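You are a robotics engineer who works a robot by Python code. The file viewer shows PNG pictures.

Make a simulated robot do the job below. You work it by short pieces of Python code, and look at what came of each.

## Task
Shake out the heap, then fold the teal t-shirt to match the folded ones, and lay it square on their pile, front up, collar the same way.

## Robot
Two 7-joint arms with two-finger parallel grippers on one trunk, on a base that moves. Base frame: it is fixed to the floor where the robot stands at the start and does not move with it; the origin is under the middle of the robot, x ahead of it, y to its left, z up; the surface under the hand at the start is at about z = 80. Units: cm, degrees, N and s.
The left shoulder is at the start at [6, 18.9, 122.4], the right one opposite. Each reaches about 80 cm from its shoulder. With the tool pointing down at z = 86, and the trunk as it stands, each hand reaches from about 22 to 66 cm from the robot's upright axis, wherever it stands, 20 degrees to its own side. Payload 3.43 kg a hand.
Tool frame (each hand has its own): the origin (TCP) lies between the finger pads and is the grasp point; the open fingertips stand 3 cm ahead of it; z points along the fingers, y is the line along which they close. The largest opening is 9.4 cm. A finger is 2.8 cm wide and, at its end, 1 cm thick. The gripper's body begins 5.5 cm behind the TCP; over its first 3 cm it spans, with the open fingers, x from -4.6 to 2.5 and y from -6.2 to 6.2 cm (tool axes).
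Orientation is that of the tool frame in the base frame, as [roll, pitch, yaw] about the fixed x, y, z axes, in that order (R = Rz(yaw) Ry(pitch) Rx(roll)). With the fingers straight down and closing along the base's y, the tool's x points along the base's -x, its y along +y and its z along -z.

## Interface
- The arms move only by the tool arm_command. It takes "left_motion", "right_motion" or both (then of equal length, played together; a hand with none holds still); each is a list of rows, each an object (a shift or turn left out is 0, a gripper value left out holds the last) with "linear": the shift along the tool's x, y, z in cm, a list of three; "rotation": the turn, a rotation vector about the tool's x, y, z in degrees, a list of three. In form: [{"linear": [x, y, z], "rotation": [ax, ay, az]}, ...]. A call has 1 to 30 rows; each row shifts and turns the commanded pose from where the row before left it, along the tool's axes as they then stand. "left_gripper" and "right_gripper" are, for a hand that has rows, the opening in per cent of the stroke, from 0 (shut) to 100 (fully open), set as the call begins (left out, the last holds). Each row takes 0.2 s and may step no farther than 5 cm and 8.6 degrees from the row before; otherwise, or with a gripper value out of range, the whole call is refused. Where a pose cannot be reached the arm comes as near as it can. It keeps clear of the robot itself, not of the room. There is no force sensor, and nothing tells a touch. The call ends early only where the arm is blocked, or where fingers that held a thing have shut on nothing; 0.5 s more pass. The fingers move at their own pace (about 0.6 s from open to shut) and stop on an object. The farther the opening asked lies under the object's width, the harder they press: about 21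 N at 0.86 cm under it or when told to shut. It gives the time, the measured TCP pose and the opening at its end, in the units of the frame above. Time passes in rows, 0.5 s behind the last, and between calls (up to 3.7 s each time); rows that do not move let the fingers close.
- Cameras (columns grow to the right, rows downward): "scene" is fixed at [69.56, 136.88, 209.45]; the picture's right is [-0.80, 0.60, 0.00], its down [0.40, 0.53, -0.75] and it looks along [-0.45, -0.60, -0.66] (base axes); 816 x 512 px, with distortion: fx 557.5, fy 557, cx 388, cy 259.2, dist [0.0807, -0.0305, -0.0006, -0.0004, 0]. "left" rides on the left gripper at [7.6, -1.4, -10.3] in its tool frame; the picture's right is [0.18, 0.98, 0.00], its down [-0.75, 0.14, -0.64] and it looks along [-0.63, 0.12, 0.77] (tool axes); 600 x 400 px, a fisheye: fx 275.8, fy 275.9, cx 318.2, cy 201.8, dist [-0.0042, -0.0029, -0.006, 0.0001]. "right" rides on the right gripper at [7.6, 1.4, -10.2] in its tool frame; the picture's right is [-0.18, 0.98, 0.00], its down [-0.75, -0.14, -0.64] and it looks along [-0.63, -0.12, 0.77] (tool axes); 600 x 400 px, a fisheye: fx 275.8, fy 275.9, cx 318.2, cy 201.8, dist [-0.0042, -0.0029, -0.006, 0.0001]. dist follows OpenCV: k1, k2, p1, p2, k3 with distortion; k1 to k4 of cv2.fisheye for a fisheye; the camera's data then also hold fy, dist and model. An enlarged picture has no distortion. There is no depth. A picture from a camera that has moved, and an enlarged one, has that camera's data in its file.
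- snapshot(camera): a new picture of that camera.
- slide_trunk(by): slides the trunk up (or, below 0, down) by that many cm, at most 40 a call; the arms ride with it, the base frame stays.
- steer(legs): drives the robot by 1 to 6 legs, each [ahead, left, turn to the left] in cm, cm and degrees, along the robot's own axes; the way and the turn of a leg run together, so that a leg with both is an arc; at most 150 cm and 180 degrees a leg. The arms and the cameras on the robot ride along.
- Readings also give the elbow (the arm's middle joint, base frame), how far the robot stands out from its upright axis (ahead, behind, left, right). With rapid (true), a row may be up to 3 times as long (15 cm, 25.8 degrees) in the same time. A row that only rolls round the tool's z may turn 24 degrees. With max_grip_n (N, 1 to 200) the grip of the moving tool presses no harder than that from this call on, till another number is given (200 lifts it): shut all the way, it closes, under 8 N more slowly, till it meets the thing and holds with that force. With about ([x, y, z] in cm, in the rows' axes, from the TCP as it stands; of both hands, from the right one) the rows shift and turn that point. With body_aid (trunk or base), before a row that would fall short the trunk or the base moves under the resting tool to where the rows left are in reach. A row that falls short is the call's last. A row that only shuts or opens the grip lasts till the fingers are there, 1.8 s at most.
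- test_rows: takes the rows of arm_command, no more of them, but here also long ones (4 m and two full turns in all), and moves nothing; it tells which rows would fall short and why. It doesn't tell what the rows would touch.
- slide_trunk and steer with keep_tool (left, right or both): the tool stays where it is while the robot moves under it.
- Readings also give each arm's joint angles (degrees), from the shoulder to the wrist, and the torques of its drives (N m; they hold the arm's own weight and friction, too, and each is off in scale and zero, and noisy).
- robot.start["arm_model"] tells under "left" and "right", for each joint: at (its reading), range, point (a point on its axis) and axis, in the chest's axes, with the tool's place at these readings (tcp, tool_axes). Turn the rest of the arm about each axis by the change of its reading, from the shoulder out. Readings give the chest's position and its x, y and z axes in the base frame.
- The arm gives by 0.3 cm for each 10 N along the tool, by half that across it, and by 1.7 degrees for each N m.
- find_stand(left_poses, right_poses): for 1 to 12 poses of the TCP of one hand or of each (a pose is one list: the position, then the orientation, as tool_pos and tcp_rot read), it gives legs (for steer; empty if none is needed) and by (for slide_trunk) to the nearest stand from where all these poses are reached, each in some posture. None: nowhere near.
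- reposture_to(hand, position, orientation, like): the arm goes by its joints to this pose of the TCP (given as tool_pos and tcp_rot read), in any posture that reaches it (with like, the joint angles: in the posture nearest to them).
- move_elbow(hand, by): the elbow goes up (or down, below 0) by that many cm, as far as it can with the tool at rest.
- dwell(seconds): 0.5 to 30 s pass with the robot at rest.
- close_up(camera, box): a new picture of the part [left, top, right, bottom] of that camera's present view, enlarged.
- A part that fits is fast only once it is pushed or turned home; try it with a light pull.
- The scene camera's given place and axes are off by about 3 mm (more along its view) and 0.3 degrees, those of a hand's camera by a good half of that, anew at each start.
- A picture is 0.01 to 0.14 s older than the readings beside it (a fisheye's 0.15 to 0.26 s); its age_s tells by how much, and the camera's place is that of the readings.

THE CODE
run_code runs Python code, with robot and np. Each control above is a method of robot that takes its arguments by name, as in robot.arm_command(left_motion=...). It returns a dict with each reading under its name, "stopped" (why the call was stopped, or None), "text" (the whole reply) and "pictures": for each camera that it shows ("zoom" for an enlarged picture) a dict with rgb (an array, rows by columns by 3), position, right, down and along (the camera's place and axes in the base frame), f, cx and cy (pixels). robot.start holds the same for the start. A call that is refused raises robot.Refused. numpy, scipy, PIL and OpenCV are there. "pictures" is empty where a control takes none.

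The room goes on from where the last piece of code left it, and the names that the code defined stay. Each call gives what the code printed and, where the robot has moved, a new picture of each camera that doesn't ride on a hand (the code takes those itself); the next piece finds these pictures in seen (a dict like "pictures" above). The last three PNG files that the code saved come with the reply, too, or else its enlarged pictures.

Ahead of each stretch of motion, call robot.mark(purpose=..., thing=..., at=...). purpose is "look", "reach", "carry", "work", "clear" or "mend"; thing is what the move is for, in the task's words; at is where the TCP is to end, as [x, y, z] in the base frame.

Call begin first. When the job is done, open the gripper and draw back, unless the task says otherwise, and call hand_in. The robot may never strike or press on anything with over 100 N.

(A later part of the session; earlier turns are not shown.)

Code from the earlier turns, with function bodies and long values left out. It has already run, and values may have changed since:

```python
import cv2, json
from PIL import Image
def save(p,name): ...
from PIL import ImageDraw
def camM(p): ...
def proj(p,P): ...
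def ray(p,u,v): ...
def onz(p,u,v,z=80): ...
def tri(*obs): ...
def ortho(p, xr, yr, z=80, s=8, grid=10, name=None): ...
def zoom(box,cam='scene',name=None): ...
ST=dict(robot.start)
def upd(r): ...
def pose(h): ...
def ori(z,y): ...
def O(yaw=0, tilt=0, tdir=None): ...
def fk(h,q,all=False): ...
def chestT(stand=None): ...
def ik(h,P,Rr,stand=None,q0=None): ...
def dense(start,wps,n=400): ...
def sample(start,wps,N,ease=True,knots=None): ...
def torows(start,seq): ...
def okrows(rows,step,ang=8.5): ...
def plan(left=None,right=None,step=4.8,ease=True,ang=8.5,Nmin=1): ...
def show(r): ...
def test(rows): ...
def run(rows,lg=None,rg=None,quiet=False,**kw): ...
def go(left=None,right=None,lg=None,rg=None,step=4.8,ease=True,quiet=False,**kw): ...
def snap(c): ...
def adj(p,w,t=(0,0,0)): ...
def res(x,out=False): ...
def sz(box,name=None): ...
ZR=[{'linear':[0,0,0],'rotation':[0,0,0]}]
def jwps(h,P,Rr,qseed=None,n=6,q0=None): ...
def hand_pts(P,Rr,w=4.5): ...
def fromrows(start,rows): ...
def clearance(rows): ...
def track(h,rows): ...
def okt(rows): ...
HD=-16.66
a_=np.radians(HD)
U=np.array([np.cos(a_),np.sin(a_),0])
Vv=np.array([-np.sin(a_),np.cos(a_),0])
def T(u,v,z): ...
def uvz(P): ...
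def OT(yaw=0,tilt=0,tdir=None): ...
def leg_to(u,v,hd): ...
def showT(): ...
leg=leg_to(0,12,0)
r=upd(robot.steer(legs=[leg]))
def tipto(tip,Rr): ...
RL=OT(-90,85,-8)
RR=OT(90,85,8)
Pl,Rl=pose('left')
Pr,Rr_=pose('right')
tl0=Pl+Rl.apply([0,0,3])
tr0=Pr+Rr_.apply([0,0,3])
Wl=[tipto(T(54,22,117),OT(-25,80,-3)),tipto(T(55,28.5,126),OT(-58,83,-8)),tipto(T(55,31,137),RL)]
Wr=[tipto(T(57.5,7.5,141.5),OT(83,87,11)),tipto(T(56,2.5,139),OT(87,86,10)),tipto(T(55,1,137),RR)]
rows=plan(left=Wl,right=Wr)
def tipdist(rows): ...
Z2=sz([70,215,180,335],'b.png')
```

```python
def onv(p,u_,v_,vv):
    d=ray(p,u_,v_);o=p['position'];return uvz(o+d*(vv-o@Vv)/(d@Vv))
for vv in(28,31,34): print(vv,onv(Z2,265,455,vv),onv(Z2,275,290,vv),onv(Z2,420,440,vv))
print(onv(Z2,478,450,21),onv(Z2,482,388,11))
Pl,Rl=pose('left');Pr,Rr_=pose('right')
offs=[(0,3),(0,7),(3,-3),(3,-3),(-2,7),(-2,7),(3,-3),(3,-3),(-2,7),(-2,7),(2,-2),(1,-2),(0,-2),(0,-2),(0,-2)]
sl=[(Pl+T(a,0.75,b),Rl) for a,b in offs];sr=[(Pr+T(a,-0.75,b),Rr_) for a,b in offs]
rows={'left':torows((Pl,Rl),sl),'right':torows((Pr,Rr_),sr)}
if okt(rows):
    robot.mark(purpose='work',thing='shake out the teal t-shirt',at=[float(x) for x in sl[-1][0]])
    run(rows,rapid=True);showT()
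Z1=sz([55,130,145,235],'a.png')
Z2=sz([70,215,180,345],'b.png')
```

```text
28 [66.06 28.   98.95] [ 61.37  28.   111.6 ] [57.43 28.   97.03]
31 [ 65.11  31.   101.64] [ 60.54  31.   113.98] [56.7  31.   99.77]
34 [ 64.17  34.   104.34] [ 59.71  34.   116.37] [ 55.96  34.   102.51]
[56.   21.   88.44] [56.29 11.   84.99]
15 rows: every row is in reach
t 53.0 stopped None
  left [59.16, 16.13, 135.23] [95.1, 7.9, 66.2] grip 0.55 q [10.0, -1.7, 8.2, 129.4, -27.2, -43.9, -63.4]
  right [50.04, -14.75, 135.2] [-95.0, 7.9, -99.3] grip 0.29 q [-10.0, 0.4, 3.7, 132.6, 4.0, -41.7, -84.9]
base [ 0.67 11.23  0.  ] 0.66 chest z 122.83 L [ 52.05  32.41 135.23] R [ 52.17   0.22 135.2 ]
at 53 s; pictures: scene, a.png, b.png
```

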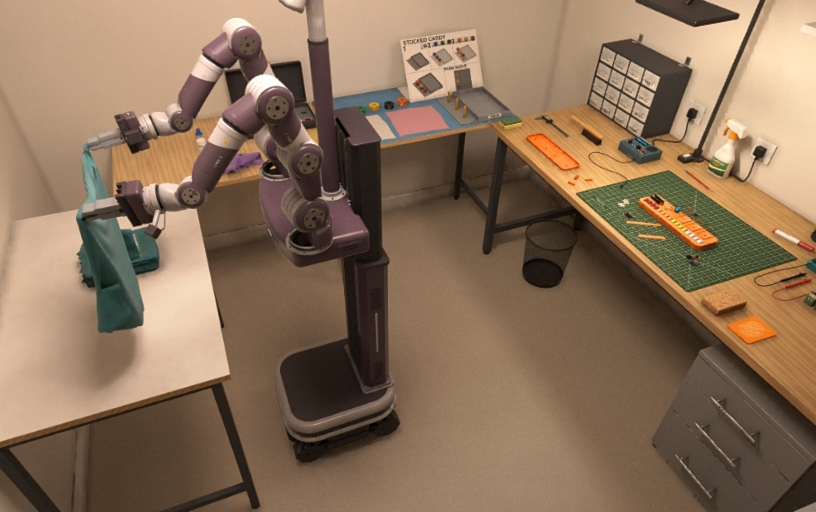

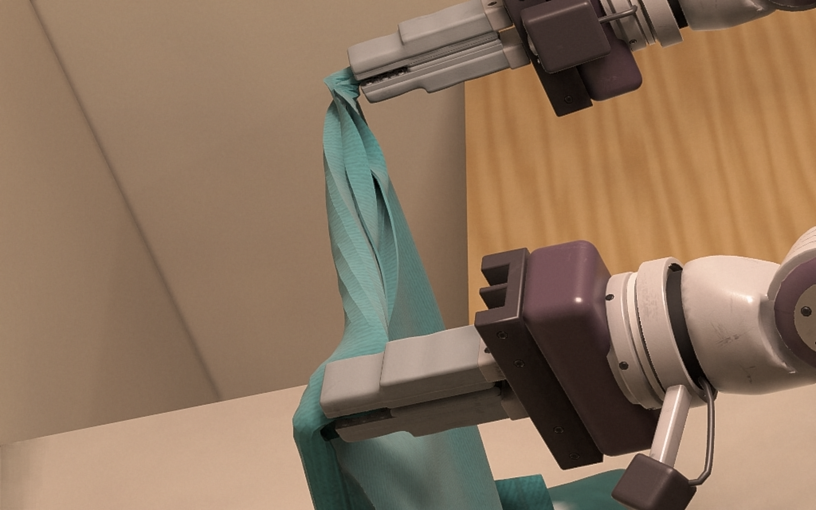

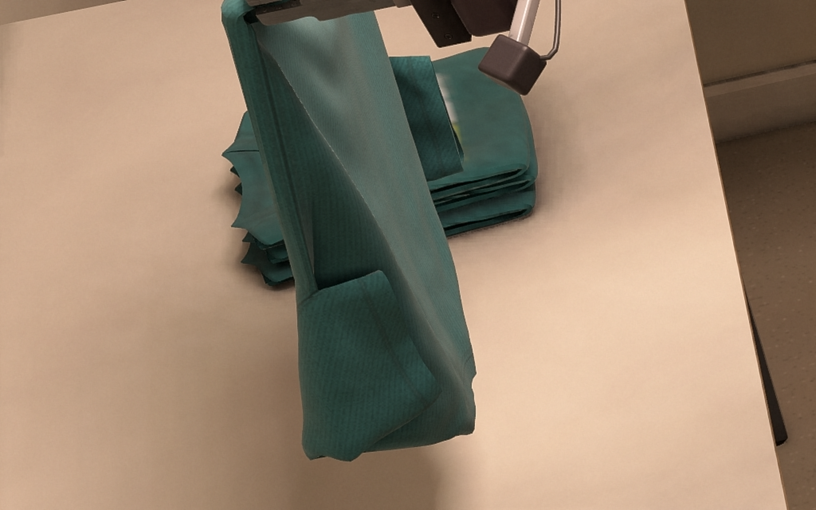

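```python
for z in(126,118):
  for u in(38,42,46):
    for tl in(30,45,60,80):
        o=[]
        for h,v,yw in(('left',31.7,-90),('right',0.3,90)):
            P_,R_=tipto(T(u,v,z),OT(yw,tl,0));q,e=ik(h,P_,R_);o.append((q.round(0).tolist(),e))
        print(z,u,tl,o)
```

```text
126 38 30 [([3.0, -16.0, -2.0, 132.0, 3.0, 36.0, -96.0], 0.0), ([-20.0, -12.0, -5.0, 132.0, -17.0, 38.0, -58.0], 0.0)]
126 38 45 [([6.0, -17.0, -9.0, 146.0, -163.0, -18.0, 69.0], 0.94), ([-32.0, -17.0, -1.0, 146.0, 104.0, -28.0, -171.0], 2.38)]
126 38 60 [([9.0, -17.0, -3.0, 146.0, -112.0, -10.0, 16.0], 4.44), ([-38.0, -17.0, 3.0, 146.0, 92.0, -36.0, -157.0], 2.73)]
126 38 80 [([20.0, -17.0, 44.0, 146.0, -26.0, -84.0, -87.0], 5.17), ([-49.0, -17.0, 32.0, 146.0, 59.0, -73.0, -107.0], 2.97)]
126 42 30 [([2.0, -8.0, -2.0, 125.0, 3.0, 35.0, -95.0], 0.0), ([-17.0, -5.0, -5.0, 126.0, -15.0, 36.0, -62.0], 0.0)]
126 42 45 [([3.0, -17.0, 3.0, 137.0, 12.0, 13.0, -105.0], 0.0), ([-23.0, -9.0, -8.0, 146.0, 97.0, -18.0, -171.0], 1.94)]
126 42 60 [([4.0, -17.0, 4.0, 146.0, -26.0, -11.0, -68.0], 1.32), ([-26.0, -17.0, 6.0, 146.0, 66.0, -26.0, -139.0], 0.18)]
126 42 80 [([7.0, -17.0, 32.0, 146.0, -10.0, -65.0, -87.0], 2.45), ([-33.0, -17.0, 28.0, 146.0, 40.0, -62.0, -105.0], 0.9)]
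126 46 30 [([2.0, -1.0, -2.0, 118.0, 2.0, 35.0, -94.0], 0.0), ([-15.0, 2.0, -5.0, 119.0, -13.0, 36.0, -66.0], 0.0)]
126 46 45 [([3.0, -10.0, 5.0, 129.0, 11.0, 12.0, -103.0], 0.0), ([-19.0, -0.0, -12.0, 142.0, 94.0, -14.0, -171.0], 1.88)]
126 46 60 [([3.0, -13.0, 8.0, 141.0, -13.0, -15.0, -80.0], 0.0), ([-21.0, -5.0, -4.0, 145.0, 54.0, -24.0, -130.0], 0.0)]
126 46 80 [([4.0, -12.0, 22.0, 146.0, -5.0, -56.0, -88.0], 0.0), ([-24.0, -8.0, 18.0, 146.0, 29.0, -59.0, -101.0], 0.0)]
118 38 30 [([5.0, -6.0, -5.0, 146.0, -163.0, -15.0, 69.0], 0.51), ([-24.0, -9.0, 4.0, 146.0, 102.0, -15.0, -171.0], 2.68)]
118 38 45 [([4.0, -17.0, 13.0, 146.0, -44.0, -6.0, -50.0], 1.24), ([-27.0, -17.0, 14.0, 146.0, 78.0, -19.0, -147.0], 0.15)]
118 38 60 [([11.0, -17.0, 30.0, 146.0, -21.0, -39.0, -80.0], 3.49), ([-37.0, -17.0, 28.0, 146.0, 54.0, -45.0, -113.0], 1.57)]
118 38 80 [([8.0, -17.0, 56.0, 146.0, -9.0, -86.0, -91.0], 0.75), ([-42.0, -12.0, 48.0, 146.0, 42.0, -81.0, -89.0], 0.0)]
118 42 30 [([2.0, -4.0, 5.0, 133.0, 5.0, 16.0, -98.0], 0.0), ([-17.0, -3.0, 5.0, 132.0, -27.0, 20.0, -49.0], 0.0)]
118 42 45 [([3.0, -11.0, 12.0, 143.0, -18.0, -9.0, -75.0], 0.0), ([-21.0, -4.0, 3.0, 146.0, 65.0, -17.0, -138.0], 0.0)]
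118 42 60 [([4.0, -17.0, 27.0, 146.0, -7.0, -36.0, -87.0], 0.0), ([-26.0, -11.0, 22.0, 146.0, 37.0, -40.0, -106.0], 0.0)]
118 42 80 [([5.0, -5.0, 42.0, 146.0, -6.0, -83.0, -90.0], 0.0), ([-31.0, 1.0, 36.0, 146.0, 31.0, -83.0, -88.0], 0.0)]
118 46 30 [([2.0, 3.0, 4.0, 126.0, 4.0, 18.0, -96.0], 0.0), ([-15.0, 4.0, 2.0, 126.0, -23.0, 20.0, -55.0], 0.0)]
118 46 45 [([3.0, -4.0, 12.0, 135.0, -17.0, -8.0, -76.0], 0.0), ([-18.0, 6.0, -5.0, 143.0, 60.0, -15.0, -136.0], 0.0)]
118 46 60 [([3.0, -3.0, 16.0, 144.0, -6.0, -38.0, -88.0], 0.0), ([-21.0, 2.0, 10.0, 146.0, 30.0, -40.0, -102.0], 0.0)]
118 46 80 [([4.0, 3.0, 35.0, 142.0, -4.0, -80.0, -90.0], 0.0), ([-24.0, 9.0, 28.0, 144.0, 25.0, -80.0, -90.0], 0.0)]
at 53 s; pictures: none, as the robot has not moved
```

```python
VL,VR=31.8,0.2
def both(pts):
    return [tipto(T(u,VL,z),OT(-90,tl,dl)) for u,z,tl,dl,dr in pts],[tipto(T(u,VR,z),OT(90,tl,dr)) for u,z,tl,dl,dr in pts]
Wl,Wr=both([(51,133,66,1,9),(45.5,130.5,44,1,10),(38.5,127.5,24,1,12)])
rows=plan(left=Wl,right=Wr,ang=7);track('left',rows);track('right',rows);print(tipdist(rows))
if okt(rows):
    robot.mark(purpose='carry',thing='teal t-shirt, to lay it flat on the table',at=[float(x) for x in Wl[-1][0]])
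    run(rows);showT()
    Z1=sz([70,150,270,390],'a.png')
    save(snap('left'),'b.png');save(snap('right'),'c.png')
```

```text
left 1 [ 57.7  16.2 134.9] [  7.   -5.1   5.8 130.1 -24.7 -29.8 -66.3] 0.0
left 3 [ 55.3  16.6 134.2] [  1.9  -9.8   3.9 129.4  -8.7  -9.3 -83.1] 0.0
left 5 [ 52.7  17.3 133.4] [  1.9 -16.3  10.5 121.2   5.9  12.1 -97.8] 0.0
left 7 [ 49.5  18.3 132.2] [  2.2 -16.    7.5 119.2   2.3  29.9 -94.5] 0.0
left 9 [ 45.8  19.5 130.7] [  2.4 -15.8   5.9 118.7   1.3  44.2 -93.8] 0.0
left 10 [ 44.8  19.8 130.2] [  2.5 -15.8   5.7 118.9   1.1  47.3 -93.7] 0.0
right 1 [ 48.5 -14.5 134.9] [ -9.6  -2.6   1.2 132.9   3.9 -28.7 -84.6] 0.0
right 3 [ 46.1 -14.1 134.2] [ -9.6  -6.1  -2.3 132.4   6.6  -9.8 -86.9] 0.0
right 5 [ 43.5 -13.3 133.4] [-10.3 -16.4  11.3 120.4  -5.4  12.2 -74.3] 0.0
right 7 [ 40.4 -12.2 132.2] [-11.4 -15.8   8.3 118.3  -2.2  29.9 -76.4] 0.0
right 9 [ 36.7 -11.1 130.7] [-12.8 -15.5   6.7 117.7  -1.2  44.2 -75.9] 0.0
right 10 [ 35.7 -10.7 130.2] [-13.1 -15.4   6.5 117.8  -1.   47.2 -75.7] 0.0
[31.4 31.4 31.5 31.6 31.6 31.6 31.6 31.6 31.6 31.6 31.6]
11 rows: left hand would fall short: row 5, 6, 7, 8, 9, 10, 11 (row 5: the arm can't take that pose from this posture; short by 0.4 cm and 2.0 degrees; another posture of the arm reaches the last pose; with body_aid the robot looks for a place from which the rows are in reach)
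right hand would fall short: row 5, 6, 7, 8, 9, 10, 11 (row 5: the arm can't take that pose from this posture; short by 0.4 cm and 2.0 degrees; another posture of the arm reaches the last pose; with body_aid the robot looks for a place from which the rows are in reach)
at 56 s; pictures: scene
```

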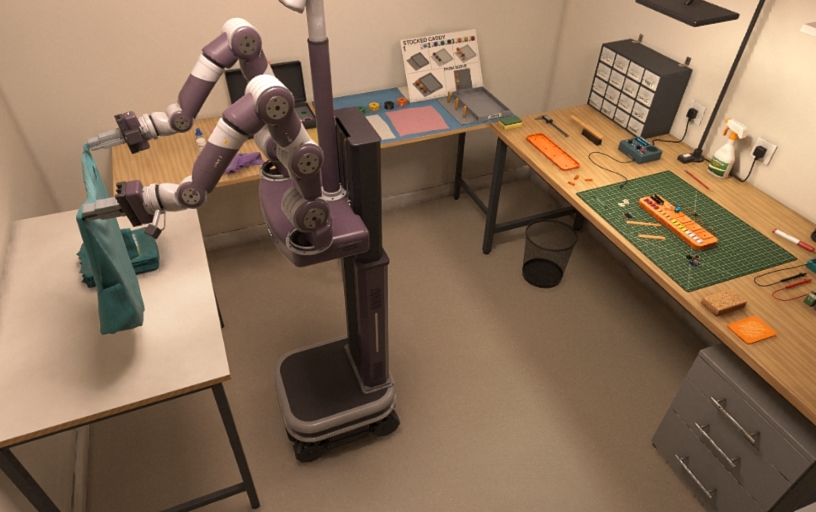

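```python
def tq(rows):
    t=robot.test_rows(**{h+'_motion':v[:30] for h,v in rows.items()});return t['text']
for pts in ([(54,133,66,1,9),(50,130,44,1,10),(45,128,30,1,11),(39,127.3,24,1,12)],
            [(55,132,66,1,9),(53,128.5,44,1,10),(47,127.3,30,1,11),(39,127.3,24,1,12)],
            [(53,133,66,-4,12),(48,130,44,-2,11),(39,127.3,24,1,12)],
            [(53,133,66,4,6),(48,130,44,2,9),(39,127.3,24,1,12)]):
  for ang in (8.5,5):
    Wl,Wr=both(pts);rows=plan(left=Wl,right=Wr,ang=ang);print(pts,ang,len(rows['left']),tq(rows)[:420].replace('with body_aid the robot looks for a place from which the rows are in reach',''))
```

```text
[(54, 133, 66, 1, 9), (50, 130, 44, 1, 10), (45, 128, 30, 1, 11), (39, 127.3, 24, 1, 12)] 8.5 10 left hand would fall short: row 5, 6, 7, 8, 9 (row 5: the arm can't take that pose from this posture; short by 1.1 cm and 7.0 degrees; another posture of the arm reaches the last pose; )
[(54, 133, 66, 1, 9), (50, 130, 44, 1, 10), (45, 128, 30, 1, 11), (39, 127.3, 24, 1, 12)] 5 15 left hand would fall short: row 7, 9, 10, 11, 12, 14 (row 7: the arm can't take that pose from this posture; short by 0.6 cm and 4.0 degrees; another posture of the arm reaches the last pose; )
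[(55, 132, 66, 1, 9), (53, 128.5, 44, 1, 10), (47, 127.3, 30, 1, 11), (39, 127.3, 24, 1, 12)] 8.5 10 left hand would fall short: row 5, 6, 7, 8 (row 5: the arm can't take that pose from this posture; short by 0.9 cm and 7.0 degrees; another posture of the arm reaches the last pose; )
[(55, 132, 66, 1, 9), (53, 128.5, 44, 1, 10), (47, 127.3, 30, 1, 11), (39, 127.3, 24, 1, 12)] 5 16 left hand would fall short: row 9, 10, 11, 12, 13 (row 9: joint 5 at its end (1 is at the shoulder); short by 0.6 cm and 4.0 degrees; another posture of the arm reaches the last pose; )
[(53, 133, 66, -4, 12), (48, 130, 44, -2, 11), (39, 127.3, 24, 1, 12)] 8.5 9 left hand would fall short: row 6, 7, 8, 9 (row 6: joint 5 at its end (1 is at the shoulder); short by 0.5 cm and 2.0 degrees; another posture of the arm reaches the last pose; )
right hand would fall short: row 4, 5, 6, 7, 8 (row 4: the arm can't take that pose from this posture; short by 0.5 cm and 3.0 degrees; another posture of the arm reac
[(53, 133, 66, -4, 12), (48, 130, 44, -2, 11), (39, 127.3, 24, 1, 12)] 5 14 left hand would fall short: row 10, 11, 12, 13 (row 10: joint 5 at its end (1 is at the shoulder); short by 1.5 cm and 5.0 degrees; another posture of the arm reaches the last pose; )
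right hand would fall short: row 8, 9, 10, 11, 12, 13 (row 8: joint 5 at its end (1 is at the shoulder); short by 0.3 cm and 1.0 degrees; another posture of the a
[(53, 133, 66, 4, 6), (48, 130, 44, 2, 9), (39, 127.3, 24, 1, 12)] 8.5 10 left hand would fall short: row 5, 6, 7, 8, 9, 10 (row 5: the arm can't take that pose from this posture; short by 0.6 cm and 3.0 degrees; another posture of the arm reaches the last pose; )
right hand would fall short: row 5, 6, 7, 8, 9, 10 (row 5: the arm can't take that pose from this posture; short by 1.0 cm and 6.0 degrees; another posture
[(53, 133, 66, 4, 6), (48, 130, 44, 2, 9), (39, 127.3, 24, 1, 12)] 5 15 left hand would fall short: row 8, 9, 10, 11, 12, 13, 14, 15 (row 8: the arm can't take that pose from this posture; short by 0.9 cm and 4.0 degrees; another posture of the arm reaches the last pose; )
right hand would fall short: row 8, 9, 10, 11, 12, 13, 14, 15 (row 8: the arm can't take that pose from this posture; short by 0.8 cm and 4.0 de
at 56 s; pictures: scene
```

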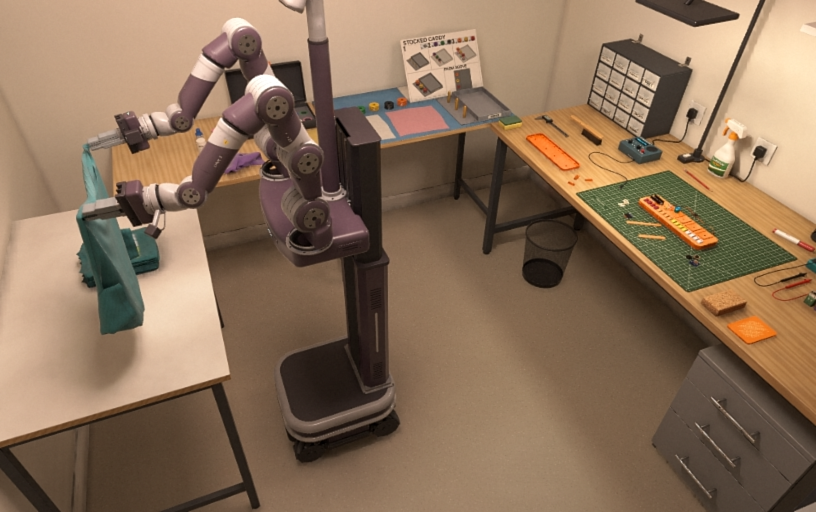

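```python
good=[]
for dl in(0,1,1.5,2,2.5,3,4):
  for ang in (8.5,7):
    pts=[(54.7,134,74,dl,9),(52,131.5,54,dl,9.5),(49,129.5,40,dl,10),(45,128,30,dl,11),(39,127.3,24,dl,12)]
    Wl,Wr=both(pts);rows=plan(left=Wl,right=Wr,ang=ang);tx=tq(rows);print(dl,ang,len(rows['left']),[l[:60] for l in tx.split('\n')])
    if 'every row' in tx: good.append((dl,ang))
print(good)
```

```text
0 8.5 10 ['left hand would fall short: row 5, 6, 7, 8 (row 5: the arm c']
0 7 12 ['left hand would fall short: row 6, 8, 9, 10 (row 6: the arm ']
1 8.5 10 ['left hand would fall short: row 5, 6, 7, 8, 9 (row 5: the ar']
1 7 12 ['left hand would fall short: row 6, 8, 9, 10 (row 6: the arm ']
1.5 8.5 10 ['every row is in reach']
1.5 7 12 ['every row is in reach']
2 8.5 10 ['every row is in reach']
2 7 12 ['every row is in reach']
2.5 8.5 10 ['left hand would fall short: row 5, 6, 7, 8 (row 5: the arm c']
2.5 7 12 ['left hand would fall short: row 6, 7, 8, 9, 10 (row 6: the a']
3 8.5 10 ['left hand would fall short: row 5, 6, 7, 8, 9 (row 5: the ar']
3 7 12 ['left hand would fall short: row 6, 7, 8, 9, 10, 11 (row 6: t']
4 8.5 10 ['left hand would fall short: row 5, 6, 7, 8, 9 (row 5: the ar']
4 7 12 ['left hand would fall short: row 6, 7, 8, 9, 10, 11 (row 6: t']
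[(1.5, 8.5), (1.5, 7), (2, 8.5), (2, 7)]
at 56 s; pictures: scene
```

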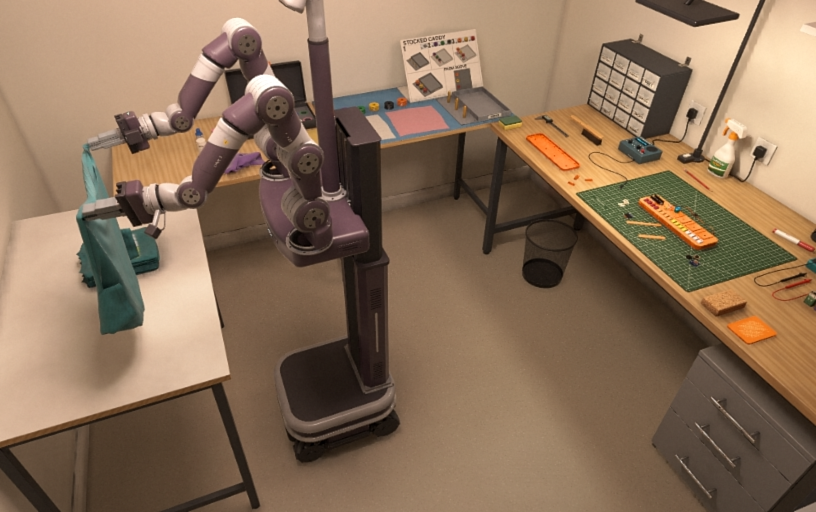

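```python
dl=1.75
pts=[(54.7,134,74,dl,9),(52,131.5,54,dl,9.5),(49,129.5,40,dl,10),(45,128,30,dl,11),(39,127.3,24,dl,12)]
Wl,Wr=both(pts);rows=plan(left=Wl,right=Wr,ang=8.5)
if okt(rows):
    robot.mark(purpose='carry',thing='teal t-shirt, to lay it flat on the table',at=[float(x) for x in Wl[-1][0]])
    run(rows);showT()
    Z1=sz([70,150,270,390],'a.png')
    L3=snap('left');R3=snap('right');save(L3,'b.png');save(R3,'c.png')
```

```text
10 rows: every row is in reach
t 58.8 stopped None
  left [45.25, 19.64, 130.06] [155.9, -0.4, 73.4] grip 0.53 q [2.5, -10.9, -2.8, 123.4, 1.3, 46.1, -93.9]
  right [36.1, -10.88, 130.07] [-156.6, 4.6, -105.8] grip 0.29 q [-13.2, -8.0, -6.9, 124.8, -1.5, 46.2, -75.2]
base [ 0.67 11.23  0.  ] 0.66 chest z 122.83 L [ 37.72  31.79 130.06] R [ 3.7700e+01 -7.0000e-02  1.3007e+02]
at 59 s; pictures: scene, a.png, b.png, c.png
```

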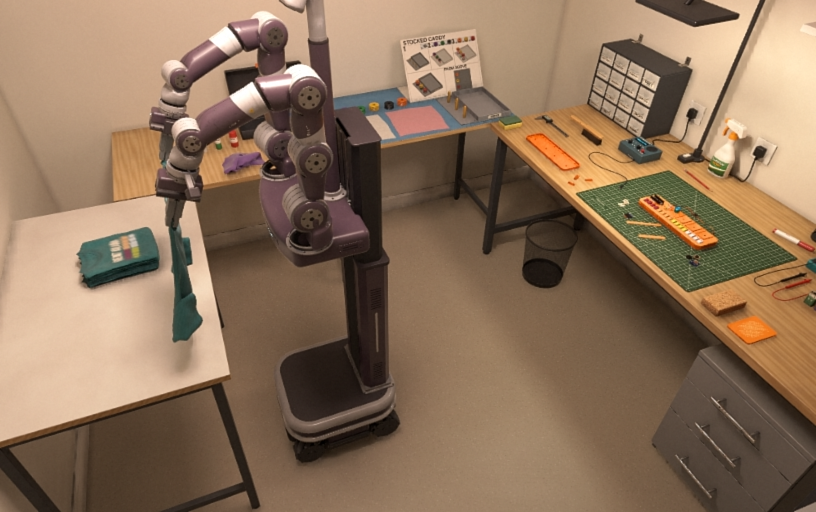

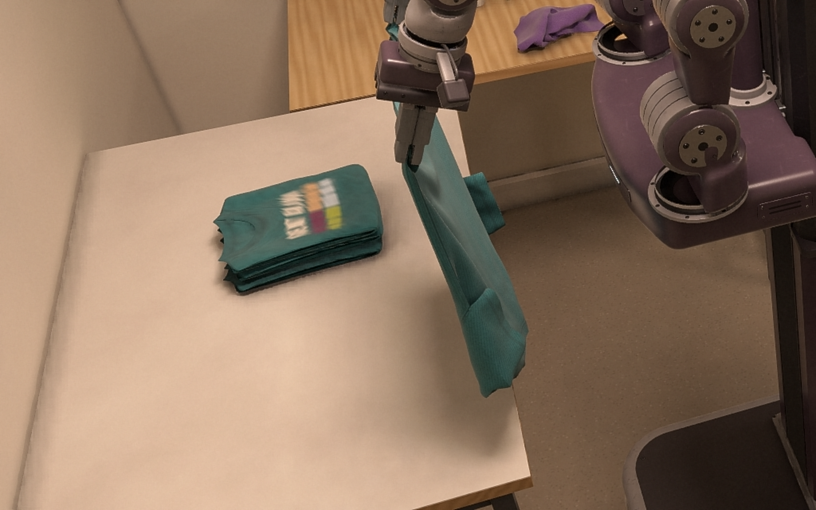

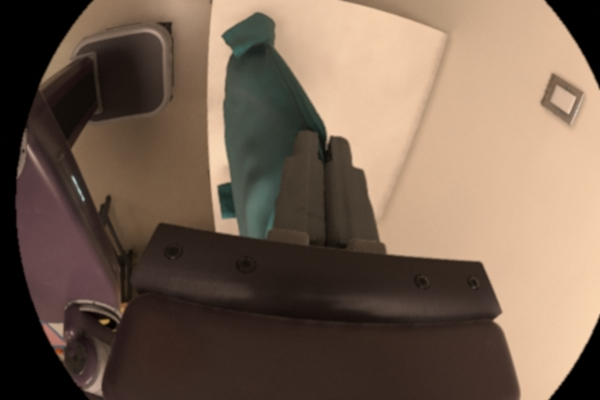

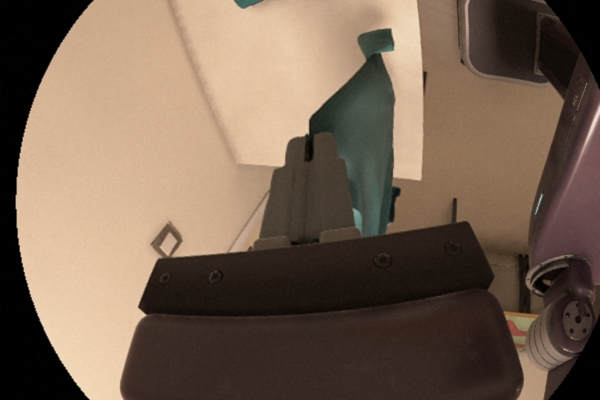

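```python
Z1=sz([150,265,230,355],'a.png')
Lz=zoom([190,0,340,150],'left',name='b.png')
Rz=zoom([300,10,440,150],'right',name='c.png')
```

```text
at 64 s; pictures: a.png, b.png, c.png
```

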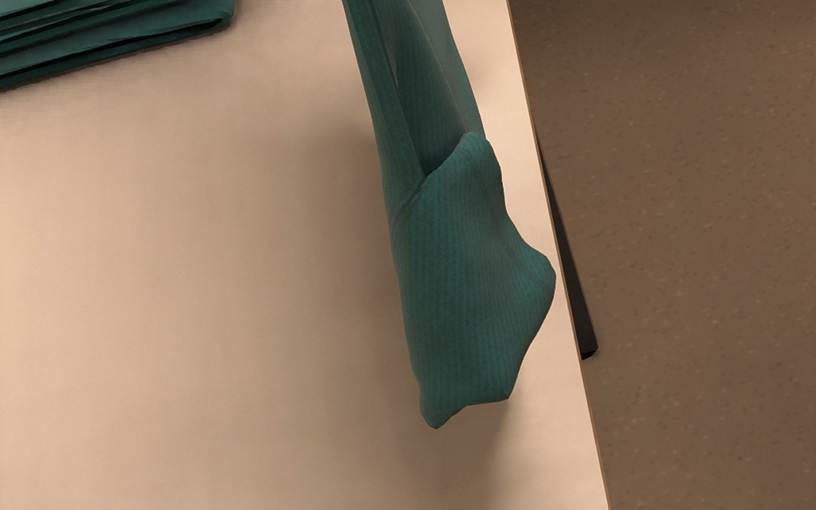

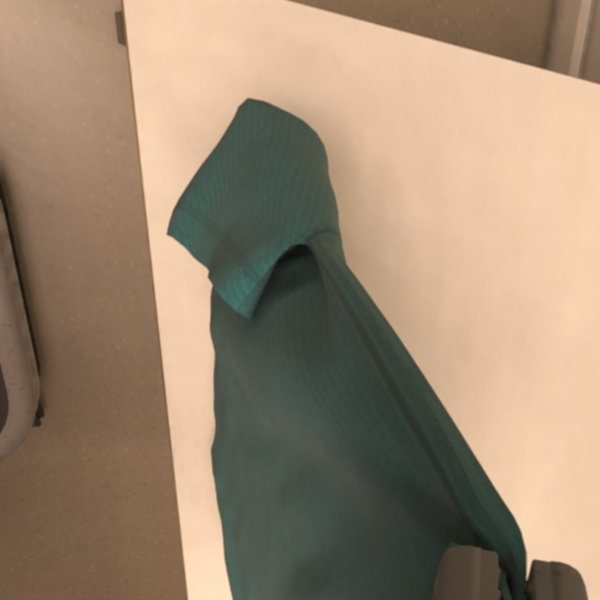

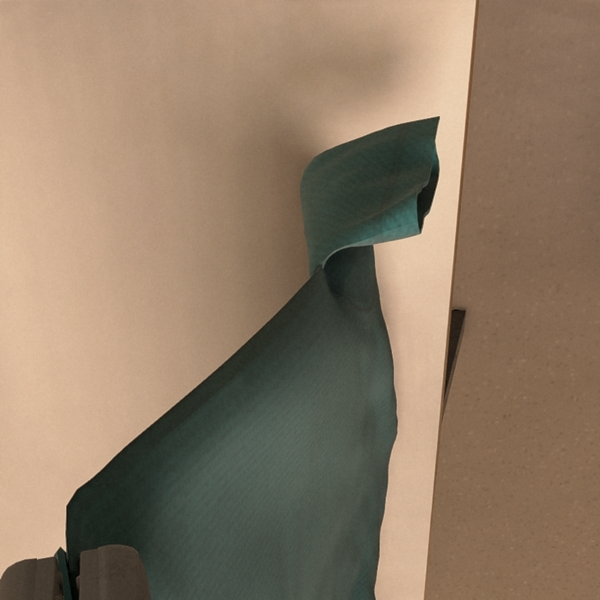

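```python
for a,b in[((510,398),(248,98)),((555,275),(168,235)),((470,132),(250,317)),((423,180),(310,238)),((435,428),(322,140))]:
    X,e=tri((Z1,*a),(Lz,*b));print(uvz(X),e)
Wl,Wr=both([(40,123.5,22,2,12),(45.5,118,19,2,11),(54.5,110.5,17,2,9),(64.5,102.5,17,2,8)])
rows=plan(left=Wl,right=Wr,step=3.5);track('left',rows);track('right',rows)
if okt(rows):
    robot.mark(purpose='work',thing='lay the teal t-shirt flat, back up',at=[float(x) for x in Wl[-1][0]])
    run(rows);showT()
    Z1=sz([40,190,250,390],'a.png')
    L3=snap('left');R3=snap('right');save(L3,'b.png');save(R3,'c.png')
```

```text
[39.13 38.55 93.9 ] [0.68, 0.68]
[35.53 33.03 95.65] [0.29, 0.29]
[ 37.44  32.09 105.26] [0.33, 0.33]
[ 39.73  35.06 105.68] [0.25, 0.25]
[42.9  37.59 92.3 ] [0.67, 0.67]
left 1 [ 46.5  19.2 126.1] [  1.9  -6.4   0.4 124.3   0.3  39.9 -92.7] 0.0
left 3 [ 50.7  18.  121.7] [ 1.500e+00  4.400e+00  3.100e+00  1.182e+02  1.000e-01  3.480e+01
 -9.220e+01] 0.0
left 5 [ 55.3  16.6 117.7] [ 1.200e+00  1.560e+01  4.500e+00  1.099e+02 -1.000e-01  3.190e+01
 -9.180e+01] 0.0
left 7 [ 59.9  15.2 113.8] [  1.   27.2   4.6  99.7  -0.2  31.5 -91.5] 0.0
left 9 [ 64.6  13.8 109.9] [  0.8  39.    3.6  88.3  -0.3  32.2 -91.3] 0.0
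left 11 [ 69.   12.5 106.2] [  0.7  51.4   1.3  75.1  -0.3  35.2 -91.1] 0.0
left 12 [ 70.1  12.2 105.4] [  0.7  54.6   0.5  71.5  -0.3  36.4 -91.1] 0.0
right 1 [ 37.4 -11.2 126.1] [-12.3  -3.6  -3.8 125.8  -0.5  39.7 -76.7] 0.0
right 3 [ 41.6 -12.5 121.7] [-10.6   7.1  -1.1 119.9  -0.   34.7 -78.7] 0.0
right 5 [ 46.2 -13.8 117.7] [-9.400e+00  1.810e+01  3.000e-01  1.118e+02  1.000e-01  3.170e+01
 -8.010e+01] 0.0
right 7 [ 50.9 -15.2 113.8] [-8.400e+00  2.950e+01  4.000e-01  1.017e+02  1.000e-01  3.140e+01
 -8.100e+01] 0.0
right 9 [ 55.5 -16.5 109.9] [ -7.5  41.   -0.4  90.4   0.2  32.  -82. ] 0.0
right 11 [ 59.9 -17.9 106.2] [ -6.9  53.2  -2.3  77.1   0.3  35.1 -82.7] 0.0
right 12 [ 61.  -18.2 105.4] [ -6.7  56.4  -3.   73.4   0.3  36.2 -82.9] 0.0
13 rows: every row is in reach
t 67.8 stopped None
  left [70.02, 12.23, 105.28] [163.1, -0.8, 73.5] grip 0.52 q [0.6, 52.5, 2.7, 72.2, -0.8, 35.6, -90.6]
  right [61.05, -18.09, 105.36] [-163.2, 2.6, -106.4] grip 0.29 q [-6.8, 54.1, -0.5, 73.7, 0.7, 35.5, -82.9]
base [ 0.67 11.23  0.  ] 0.66 chest z 122.85 L [ 63.57  31.79 105.28] R [ 63.67   0.17 105.36]
at 68 s; pictures: scene, a.png, b.png, c.png
```

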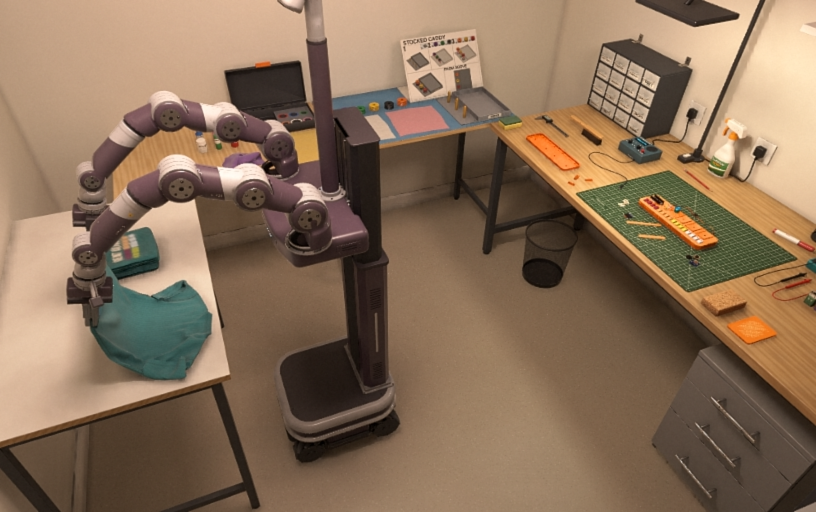

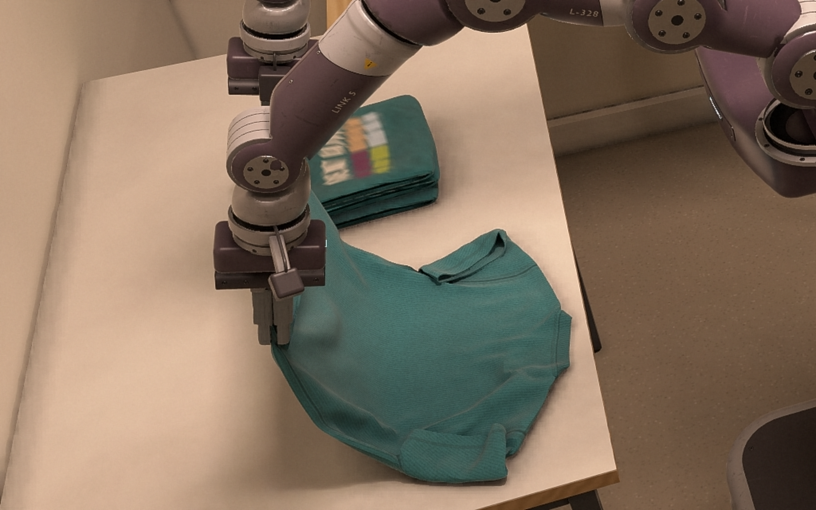

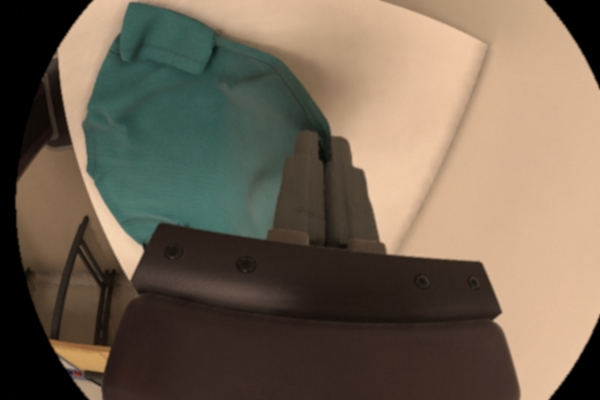

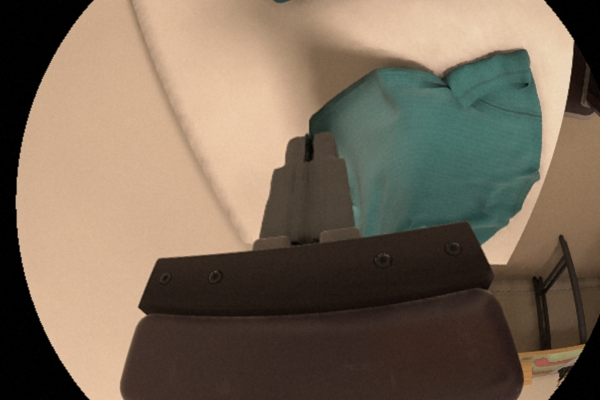

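```python
def orthoT(p,ur,vr,z=80.4,s=12,grid=5,name=None,marks=None):
    W=int((vr[1]-vr[0])*s);H=int((ur[1]-ur[0])*s)
    jj,ii=np.meshgrid(np.arange(W),np.arange(H))
    uu=ur[1]-ii.ravel()/s;vv=vr[1]-jj.ravel()/s
    P=uu[:,None]*U+vv[:,None]*Vv+np.array([0,0,z])
    uv=proj(p,P).astype(np.float32).reshape(H,W,2)
    im=cv2.remap(p['rgb'],uv[...,0],uv[...,1],cv2.INTER_CUBIC)
    im=(255*(im/255.)**0.75).astype(np.uint8)
    I=Image.fromarray(im);d=ImageDraw.Draw(I,'RGBA')
    if grid:
        for x in np.arange(np.ceil(ur[0]/grid)*grid,ur[1],grid):
            d.line([(0,(ur[1]-x)*s),(W,(ur[1]-x)*s)],fill=(255,255,0,50));d.text((2,(ur[1]-x)*s),'%g'%x,fill=(255,0,0))
        for y in np.arange(np.ceil(vr[0]/grid)*grid,vr[1],grid):
            d.line([((vr[1]-y)*s,0),((vr[1]-y)*s,H)],fill=(255,255,0,50));d.text(((vr[1]-y)*s+2,2),'%g'%y,fill=(255,0,0))
    for m in marks or []:
        d.line([((vr[1]-b)*s,(ur[1]-a)*s) for a,b in m],fill=(255,0,255,200),width=1)
    if name:I.save(name)
    return I
Z1=sz([70,250,240,390])
orthoT(Z1,(32,80),(-15,46),name='a.png');orthoT(L3,(32,80),(-15,46),name='b.png');orthoT(R3,(32,80),(-15,46),name='c.png');
```

```text
at 69 s; pictures: a.png, b.png, c.png
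```

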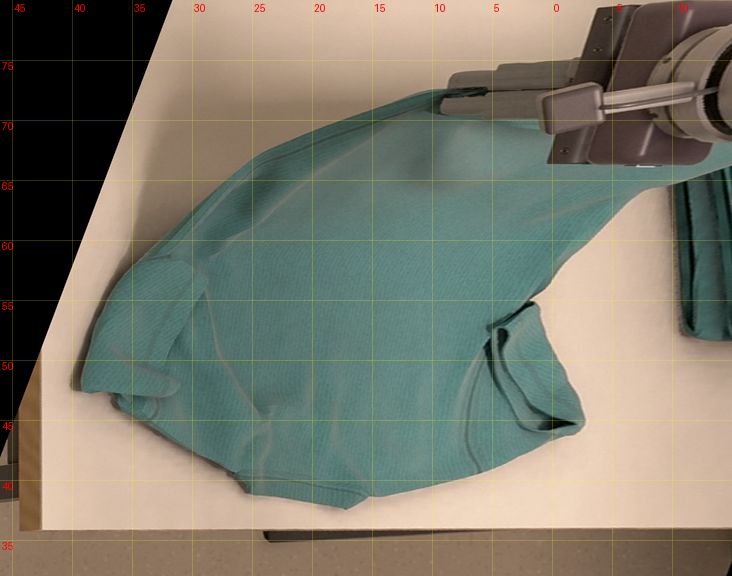

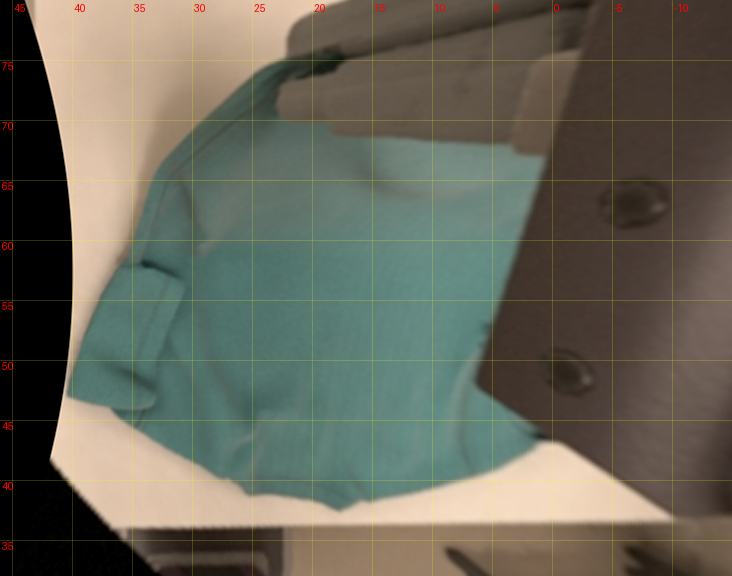

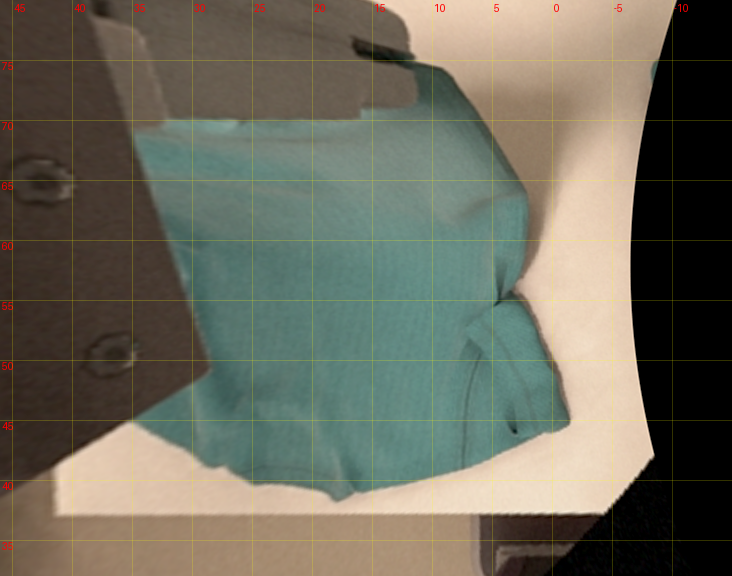

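```python
leg=leg_to(25,11,0);print(leg)
robot.mark(purpose='work',thing='lay the teal t-shirt flat, back up',at=[float(x) for x in T(84.5,31.3,84.5)])
r=upd(robot.steer(legs=[leg],keep_tool='both'));show(r);showT()
Wl=[tipto(T(73,31.6,95),OT(-90,12,0)),tipto(T(80.5,31.4,87.5),OT(-90,6,0)),tipto(T(84.5,31.3,83),OT(-90,2,0))]
Wr=[tipto(T(74,0,95),OT(90,12,5)),tipto(T(82,-0.3,87.5),OT(90,6,5)),tipto(T(86.3,-0.4,83),OT(90,3,5))]
rows=plan(left=Wl,right=Wr,step=3.2);track('left',rows);print(tipdist(rows));print(okt(rows))
Z1=sz([40,190,250,390],'a.png')
```

```text
[24.33075298616886, -0.3730737946661326, -0.6600000000000001]
t 74.6 stopped None
  left [69.66, 12.08, 105.32] [163.3, -0.8, 72.7] grip 0.52 q [3.1, 13.0, 20.9, 127.9, 5.0, 1.4, -98.3]
  right [60.43, -18.15, 105.42] [-163.2, 2.4, -106.6] grip 0.29 q [-14.5, 10.8, 25.8, 122.8, -25.5, 4.1, -50.5]
base [24.43 11.39  0.  ] -0.64 chest z 122.88 L [ 63.27  31.54 105.32] R [ 6.3100e+01 -6.0000e-02  1.0542e+02]
left 1 [ 72.6  11.3 103. ] [  3.   21.6  19.8 119.9   3.7   3.5 -96.6] 0.0
left 3 [76.9 10.  99.3] [  2.8  33.4  17.9 107.9   2.8   7.9 -95.1] 0.0
left 5 [81.1  8.7 95.4] [  2.5  46.1  14.7  94.3   1.2  15.1 -93.1] 0.0
left 7 [85.2  7.3 91.2] [  2.1  60.6   9.9  78.    0.4  25.  -91.9] 0.0
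left 9 [88.9  6.1 87. ] [  1.9  78.    2.7  57.7   0.1  38.8 -91.4] 0.0
left 10 [89.8  5.8 86. ] [  1.8  83.4   0.2  51.2   0.   43.2 -91.3] 0.0
[31.5 31.5 31.6 31.6 31.6 31.7 31.7 31.7 31.7 31.8 31.8]
11 rows: every row is in reach
True
at 75 s; pictures: scene, a.png
```

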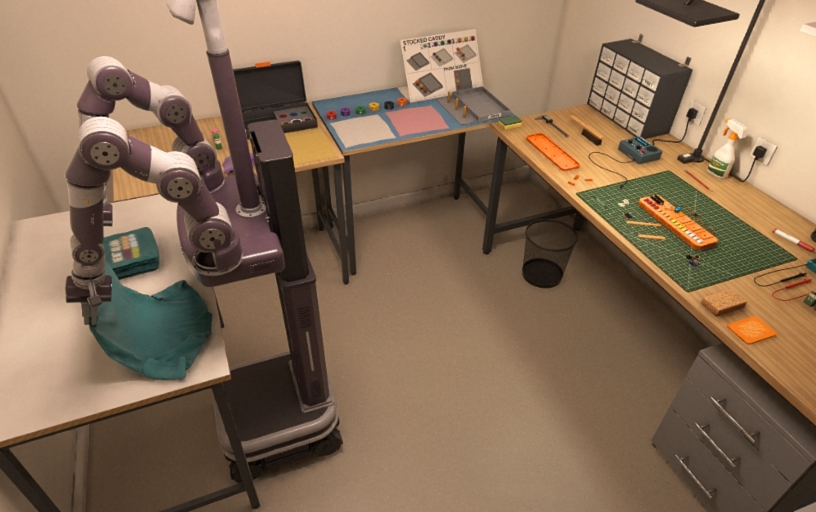

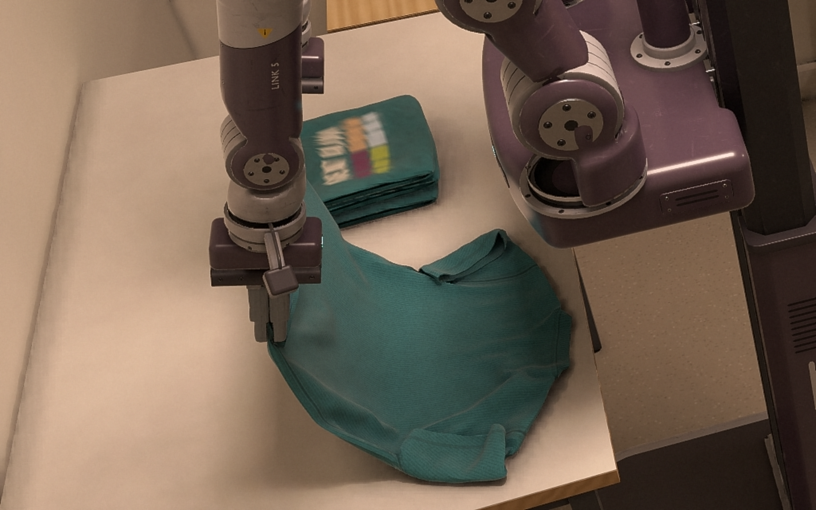

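```python
run(rows);showT()
Z1=sz([0,250,240,410],'a.png')
L3=snap('left');R3=snap('right');save(L3,'b.png');save(R3,'c.png')
```

```text
t 78.2 stopped None
  left [89.85, 5.8, 86.02] [177.8, 0.0, 73.5] grip 0.53 q [1.8, 81.2, 2.2, 52.7, 0.0, 41.6, -91.1]
  right [82.41, -25.05, 86.02] [-177.2, 0.2, -106.5] grip 0.29 q [-8.0, 90.9, -5.9, 43.0, -0.2, 49.0, -82.7]
base [24.43 11.39  0.  ] -0.64 chest z 122.89 L [84.42 31.32 86.02] R [86.13 -0.37 86.02]
at 78 s; pictures: scene, a.png, b.png, c.png
```

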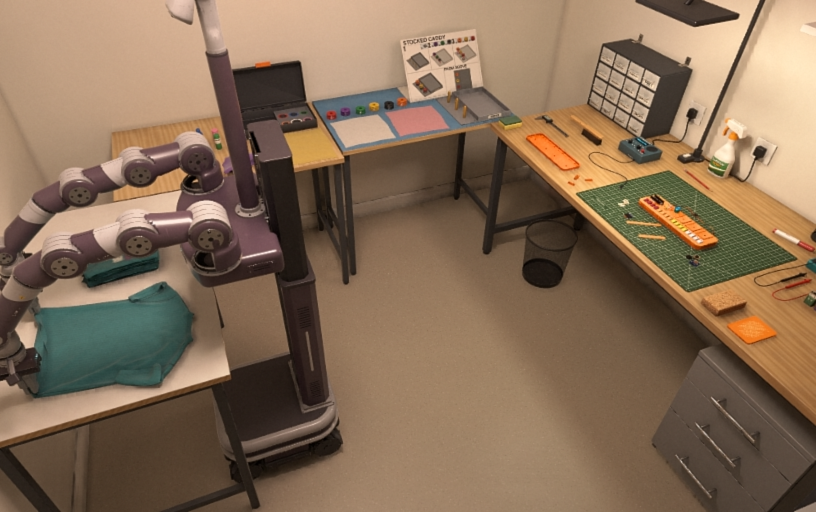

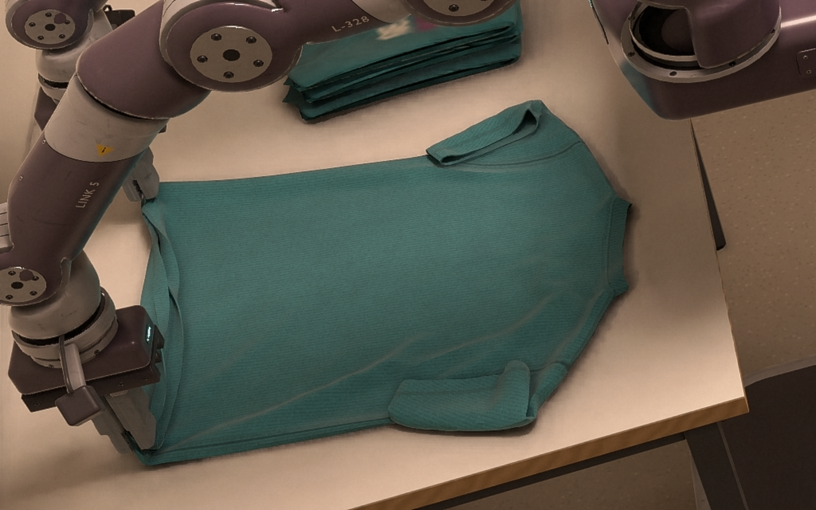

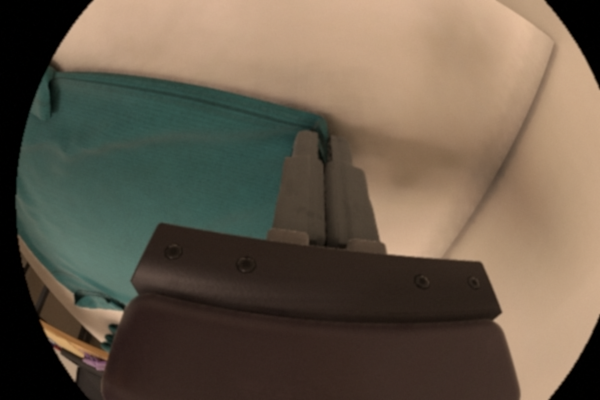

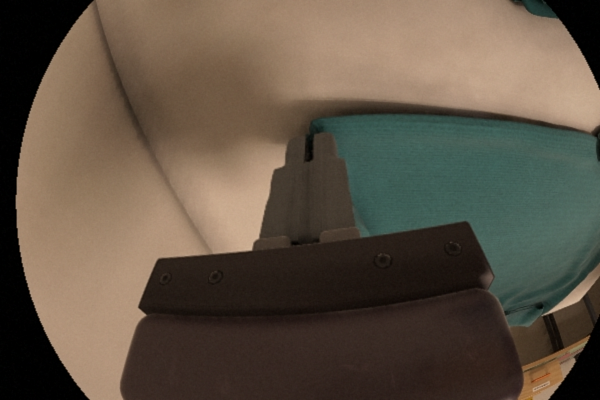

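```python
Zh=sz([0,295,90,410],'a.png')
def fingmarks(p,h,name):
    P,Rr=pose(h);w=ST[h+'_grip_width']/2;I=Image.fromarray(p['rgb']);d=ImageDraw.Draw(I)
    for s_ in(-1,1):
        pts=[P+Rr.apply([x,s_*(w+y),3]) for x,y in[(-1.4,0),(1.4,0),(1.4,1),(-1.4,1),(-1.4,0)]]
        uv=proj(p,pts);d.line([tuple(a) for a in uv],fill=(255,0,0));print(h,s_,uv[:4].round(0).tolist())
    I.save(name)
Zf=sz([20,365,65,400]);fingmarks(Zf,'left','b.png')
orthoT(Z1,(33,95),(-15,46),name='c.png');
```

```text
left -1 [[315.0, 305.0], [303.0, 422.0], [363.0, 407.0], [375.0, 291.0]]
left 1 [[284.0, 313.0], [271.0, 430.0], [210.0, 444.0], [224.0, 327.0]]
at 78 s; pictures: a.png, b.png, c.png
```

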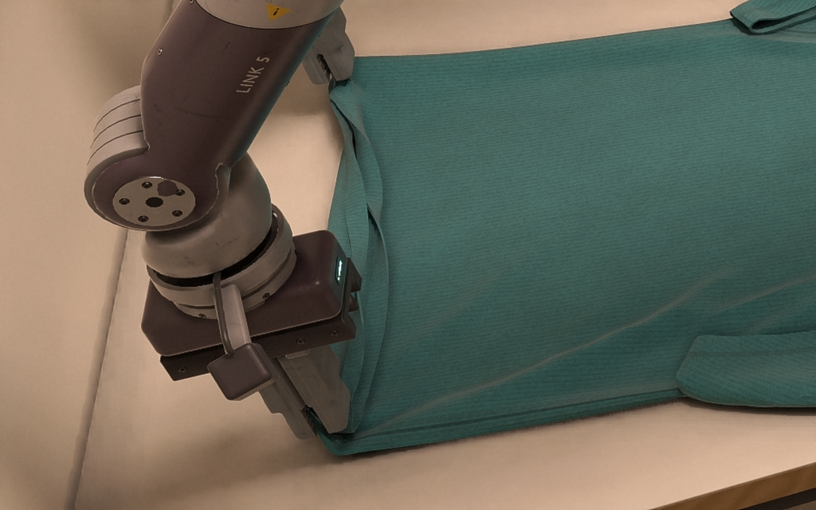

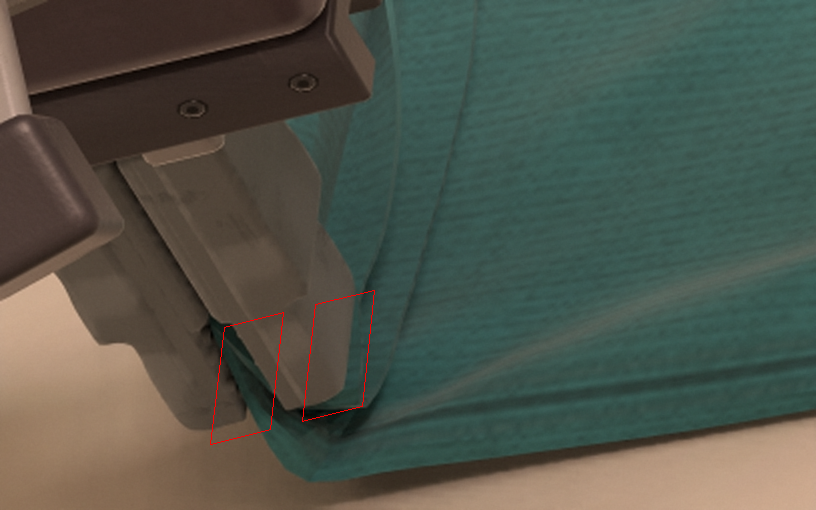

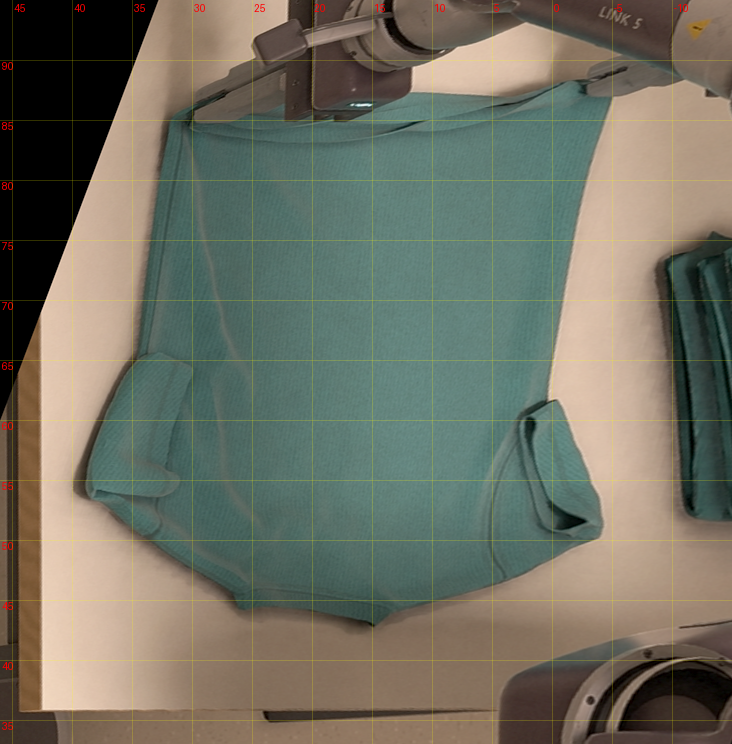

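```python
robot.mark(purpose='clear',thing='hem of the teal t-shirt',at=[float(x) for x in pose('left')[0]])
r=upd(robot.arm_command(left_motion=ZR,right_motion=ZR,left_gripper=65,right_gripper=65));show(r)
Zh=sz([0,295,90,410],'a.png')
L3=snap('left');R3=snap('right');zoom([200,40,420,260],'left',name='b.png');zoom([200,40,420,260],'right',name='c.png');
```

```text
t 79.3 stopped None
  left [89.83, 5.78, 86.04] [178.0, 0.0, 73.5] grip 6.11 q [1.8, 81.2, 2.1, 52.6, 0.1, 41.9, -91.1]
  right [82.39, -25.06, 86.05] [-177.3, 0.2, -106.5] grip 6.08 q [-8.0, 90.9, -5.9, 42.9, -0.2, 49.2, -82.6]
at 79 s; pictures: scene, a.png, b.png, c.png
```

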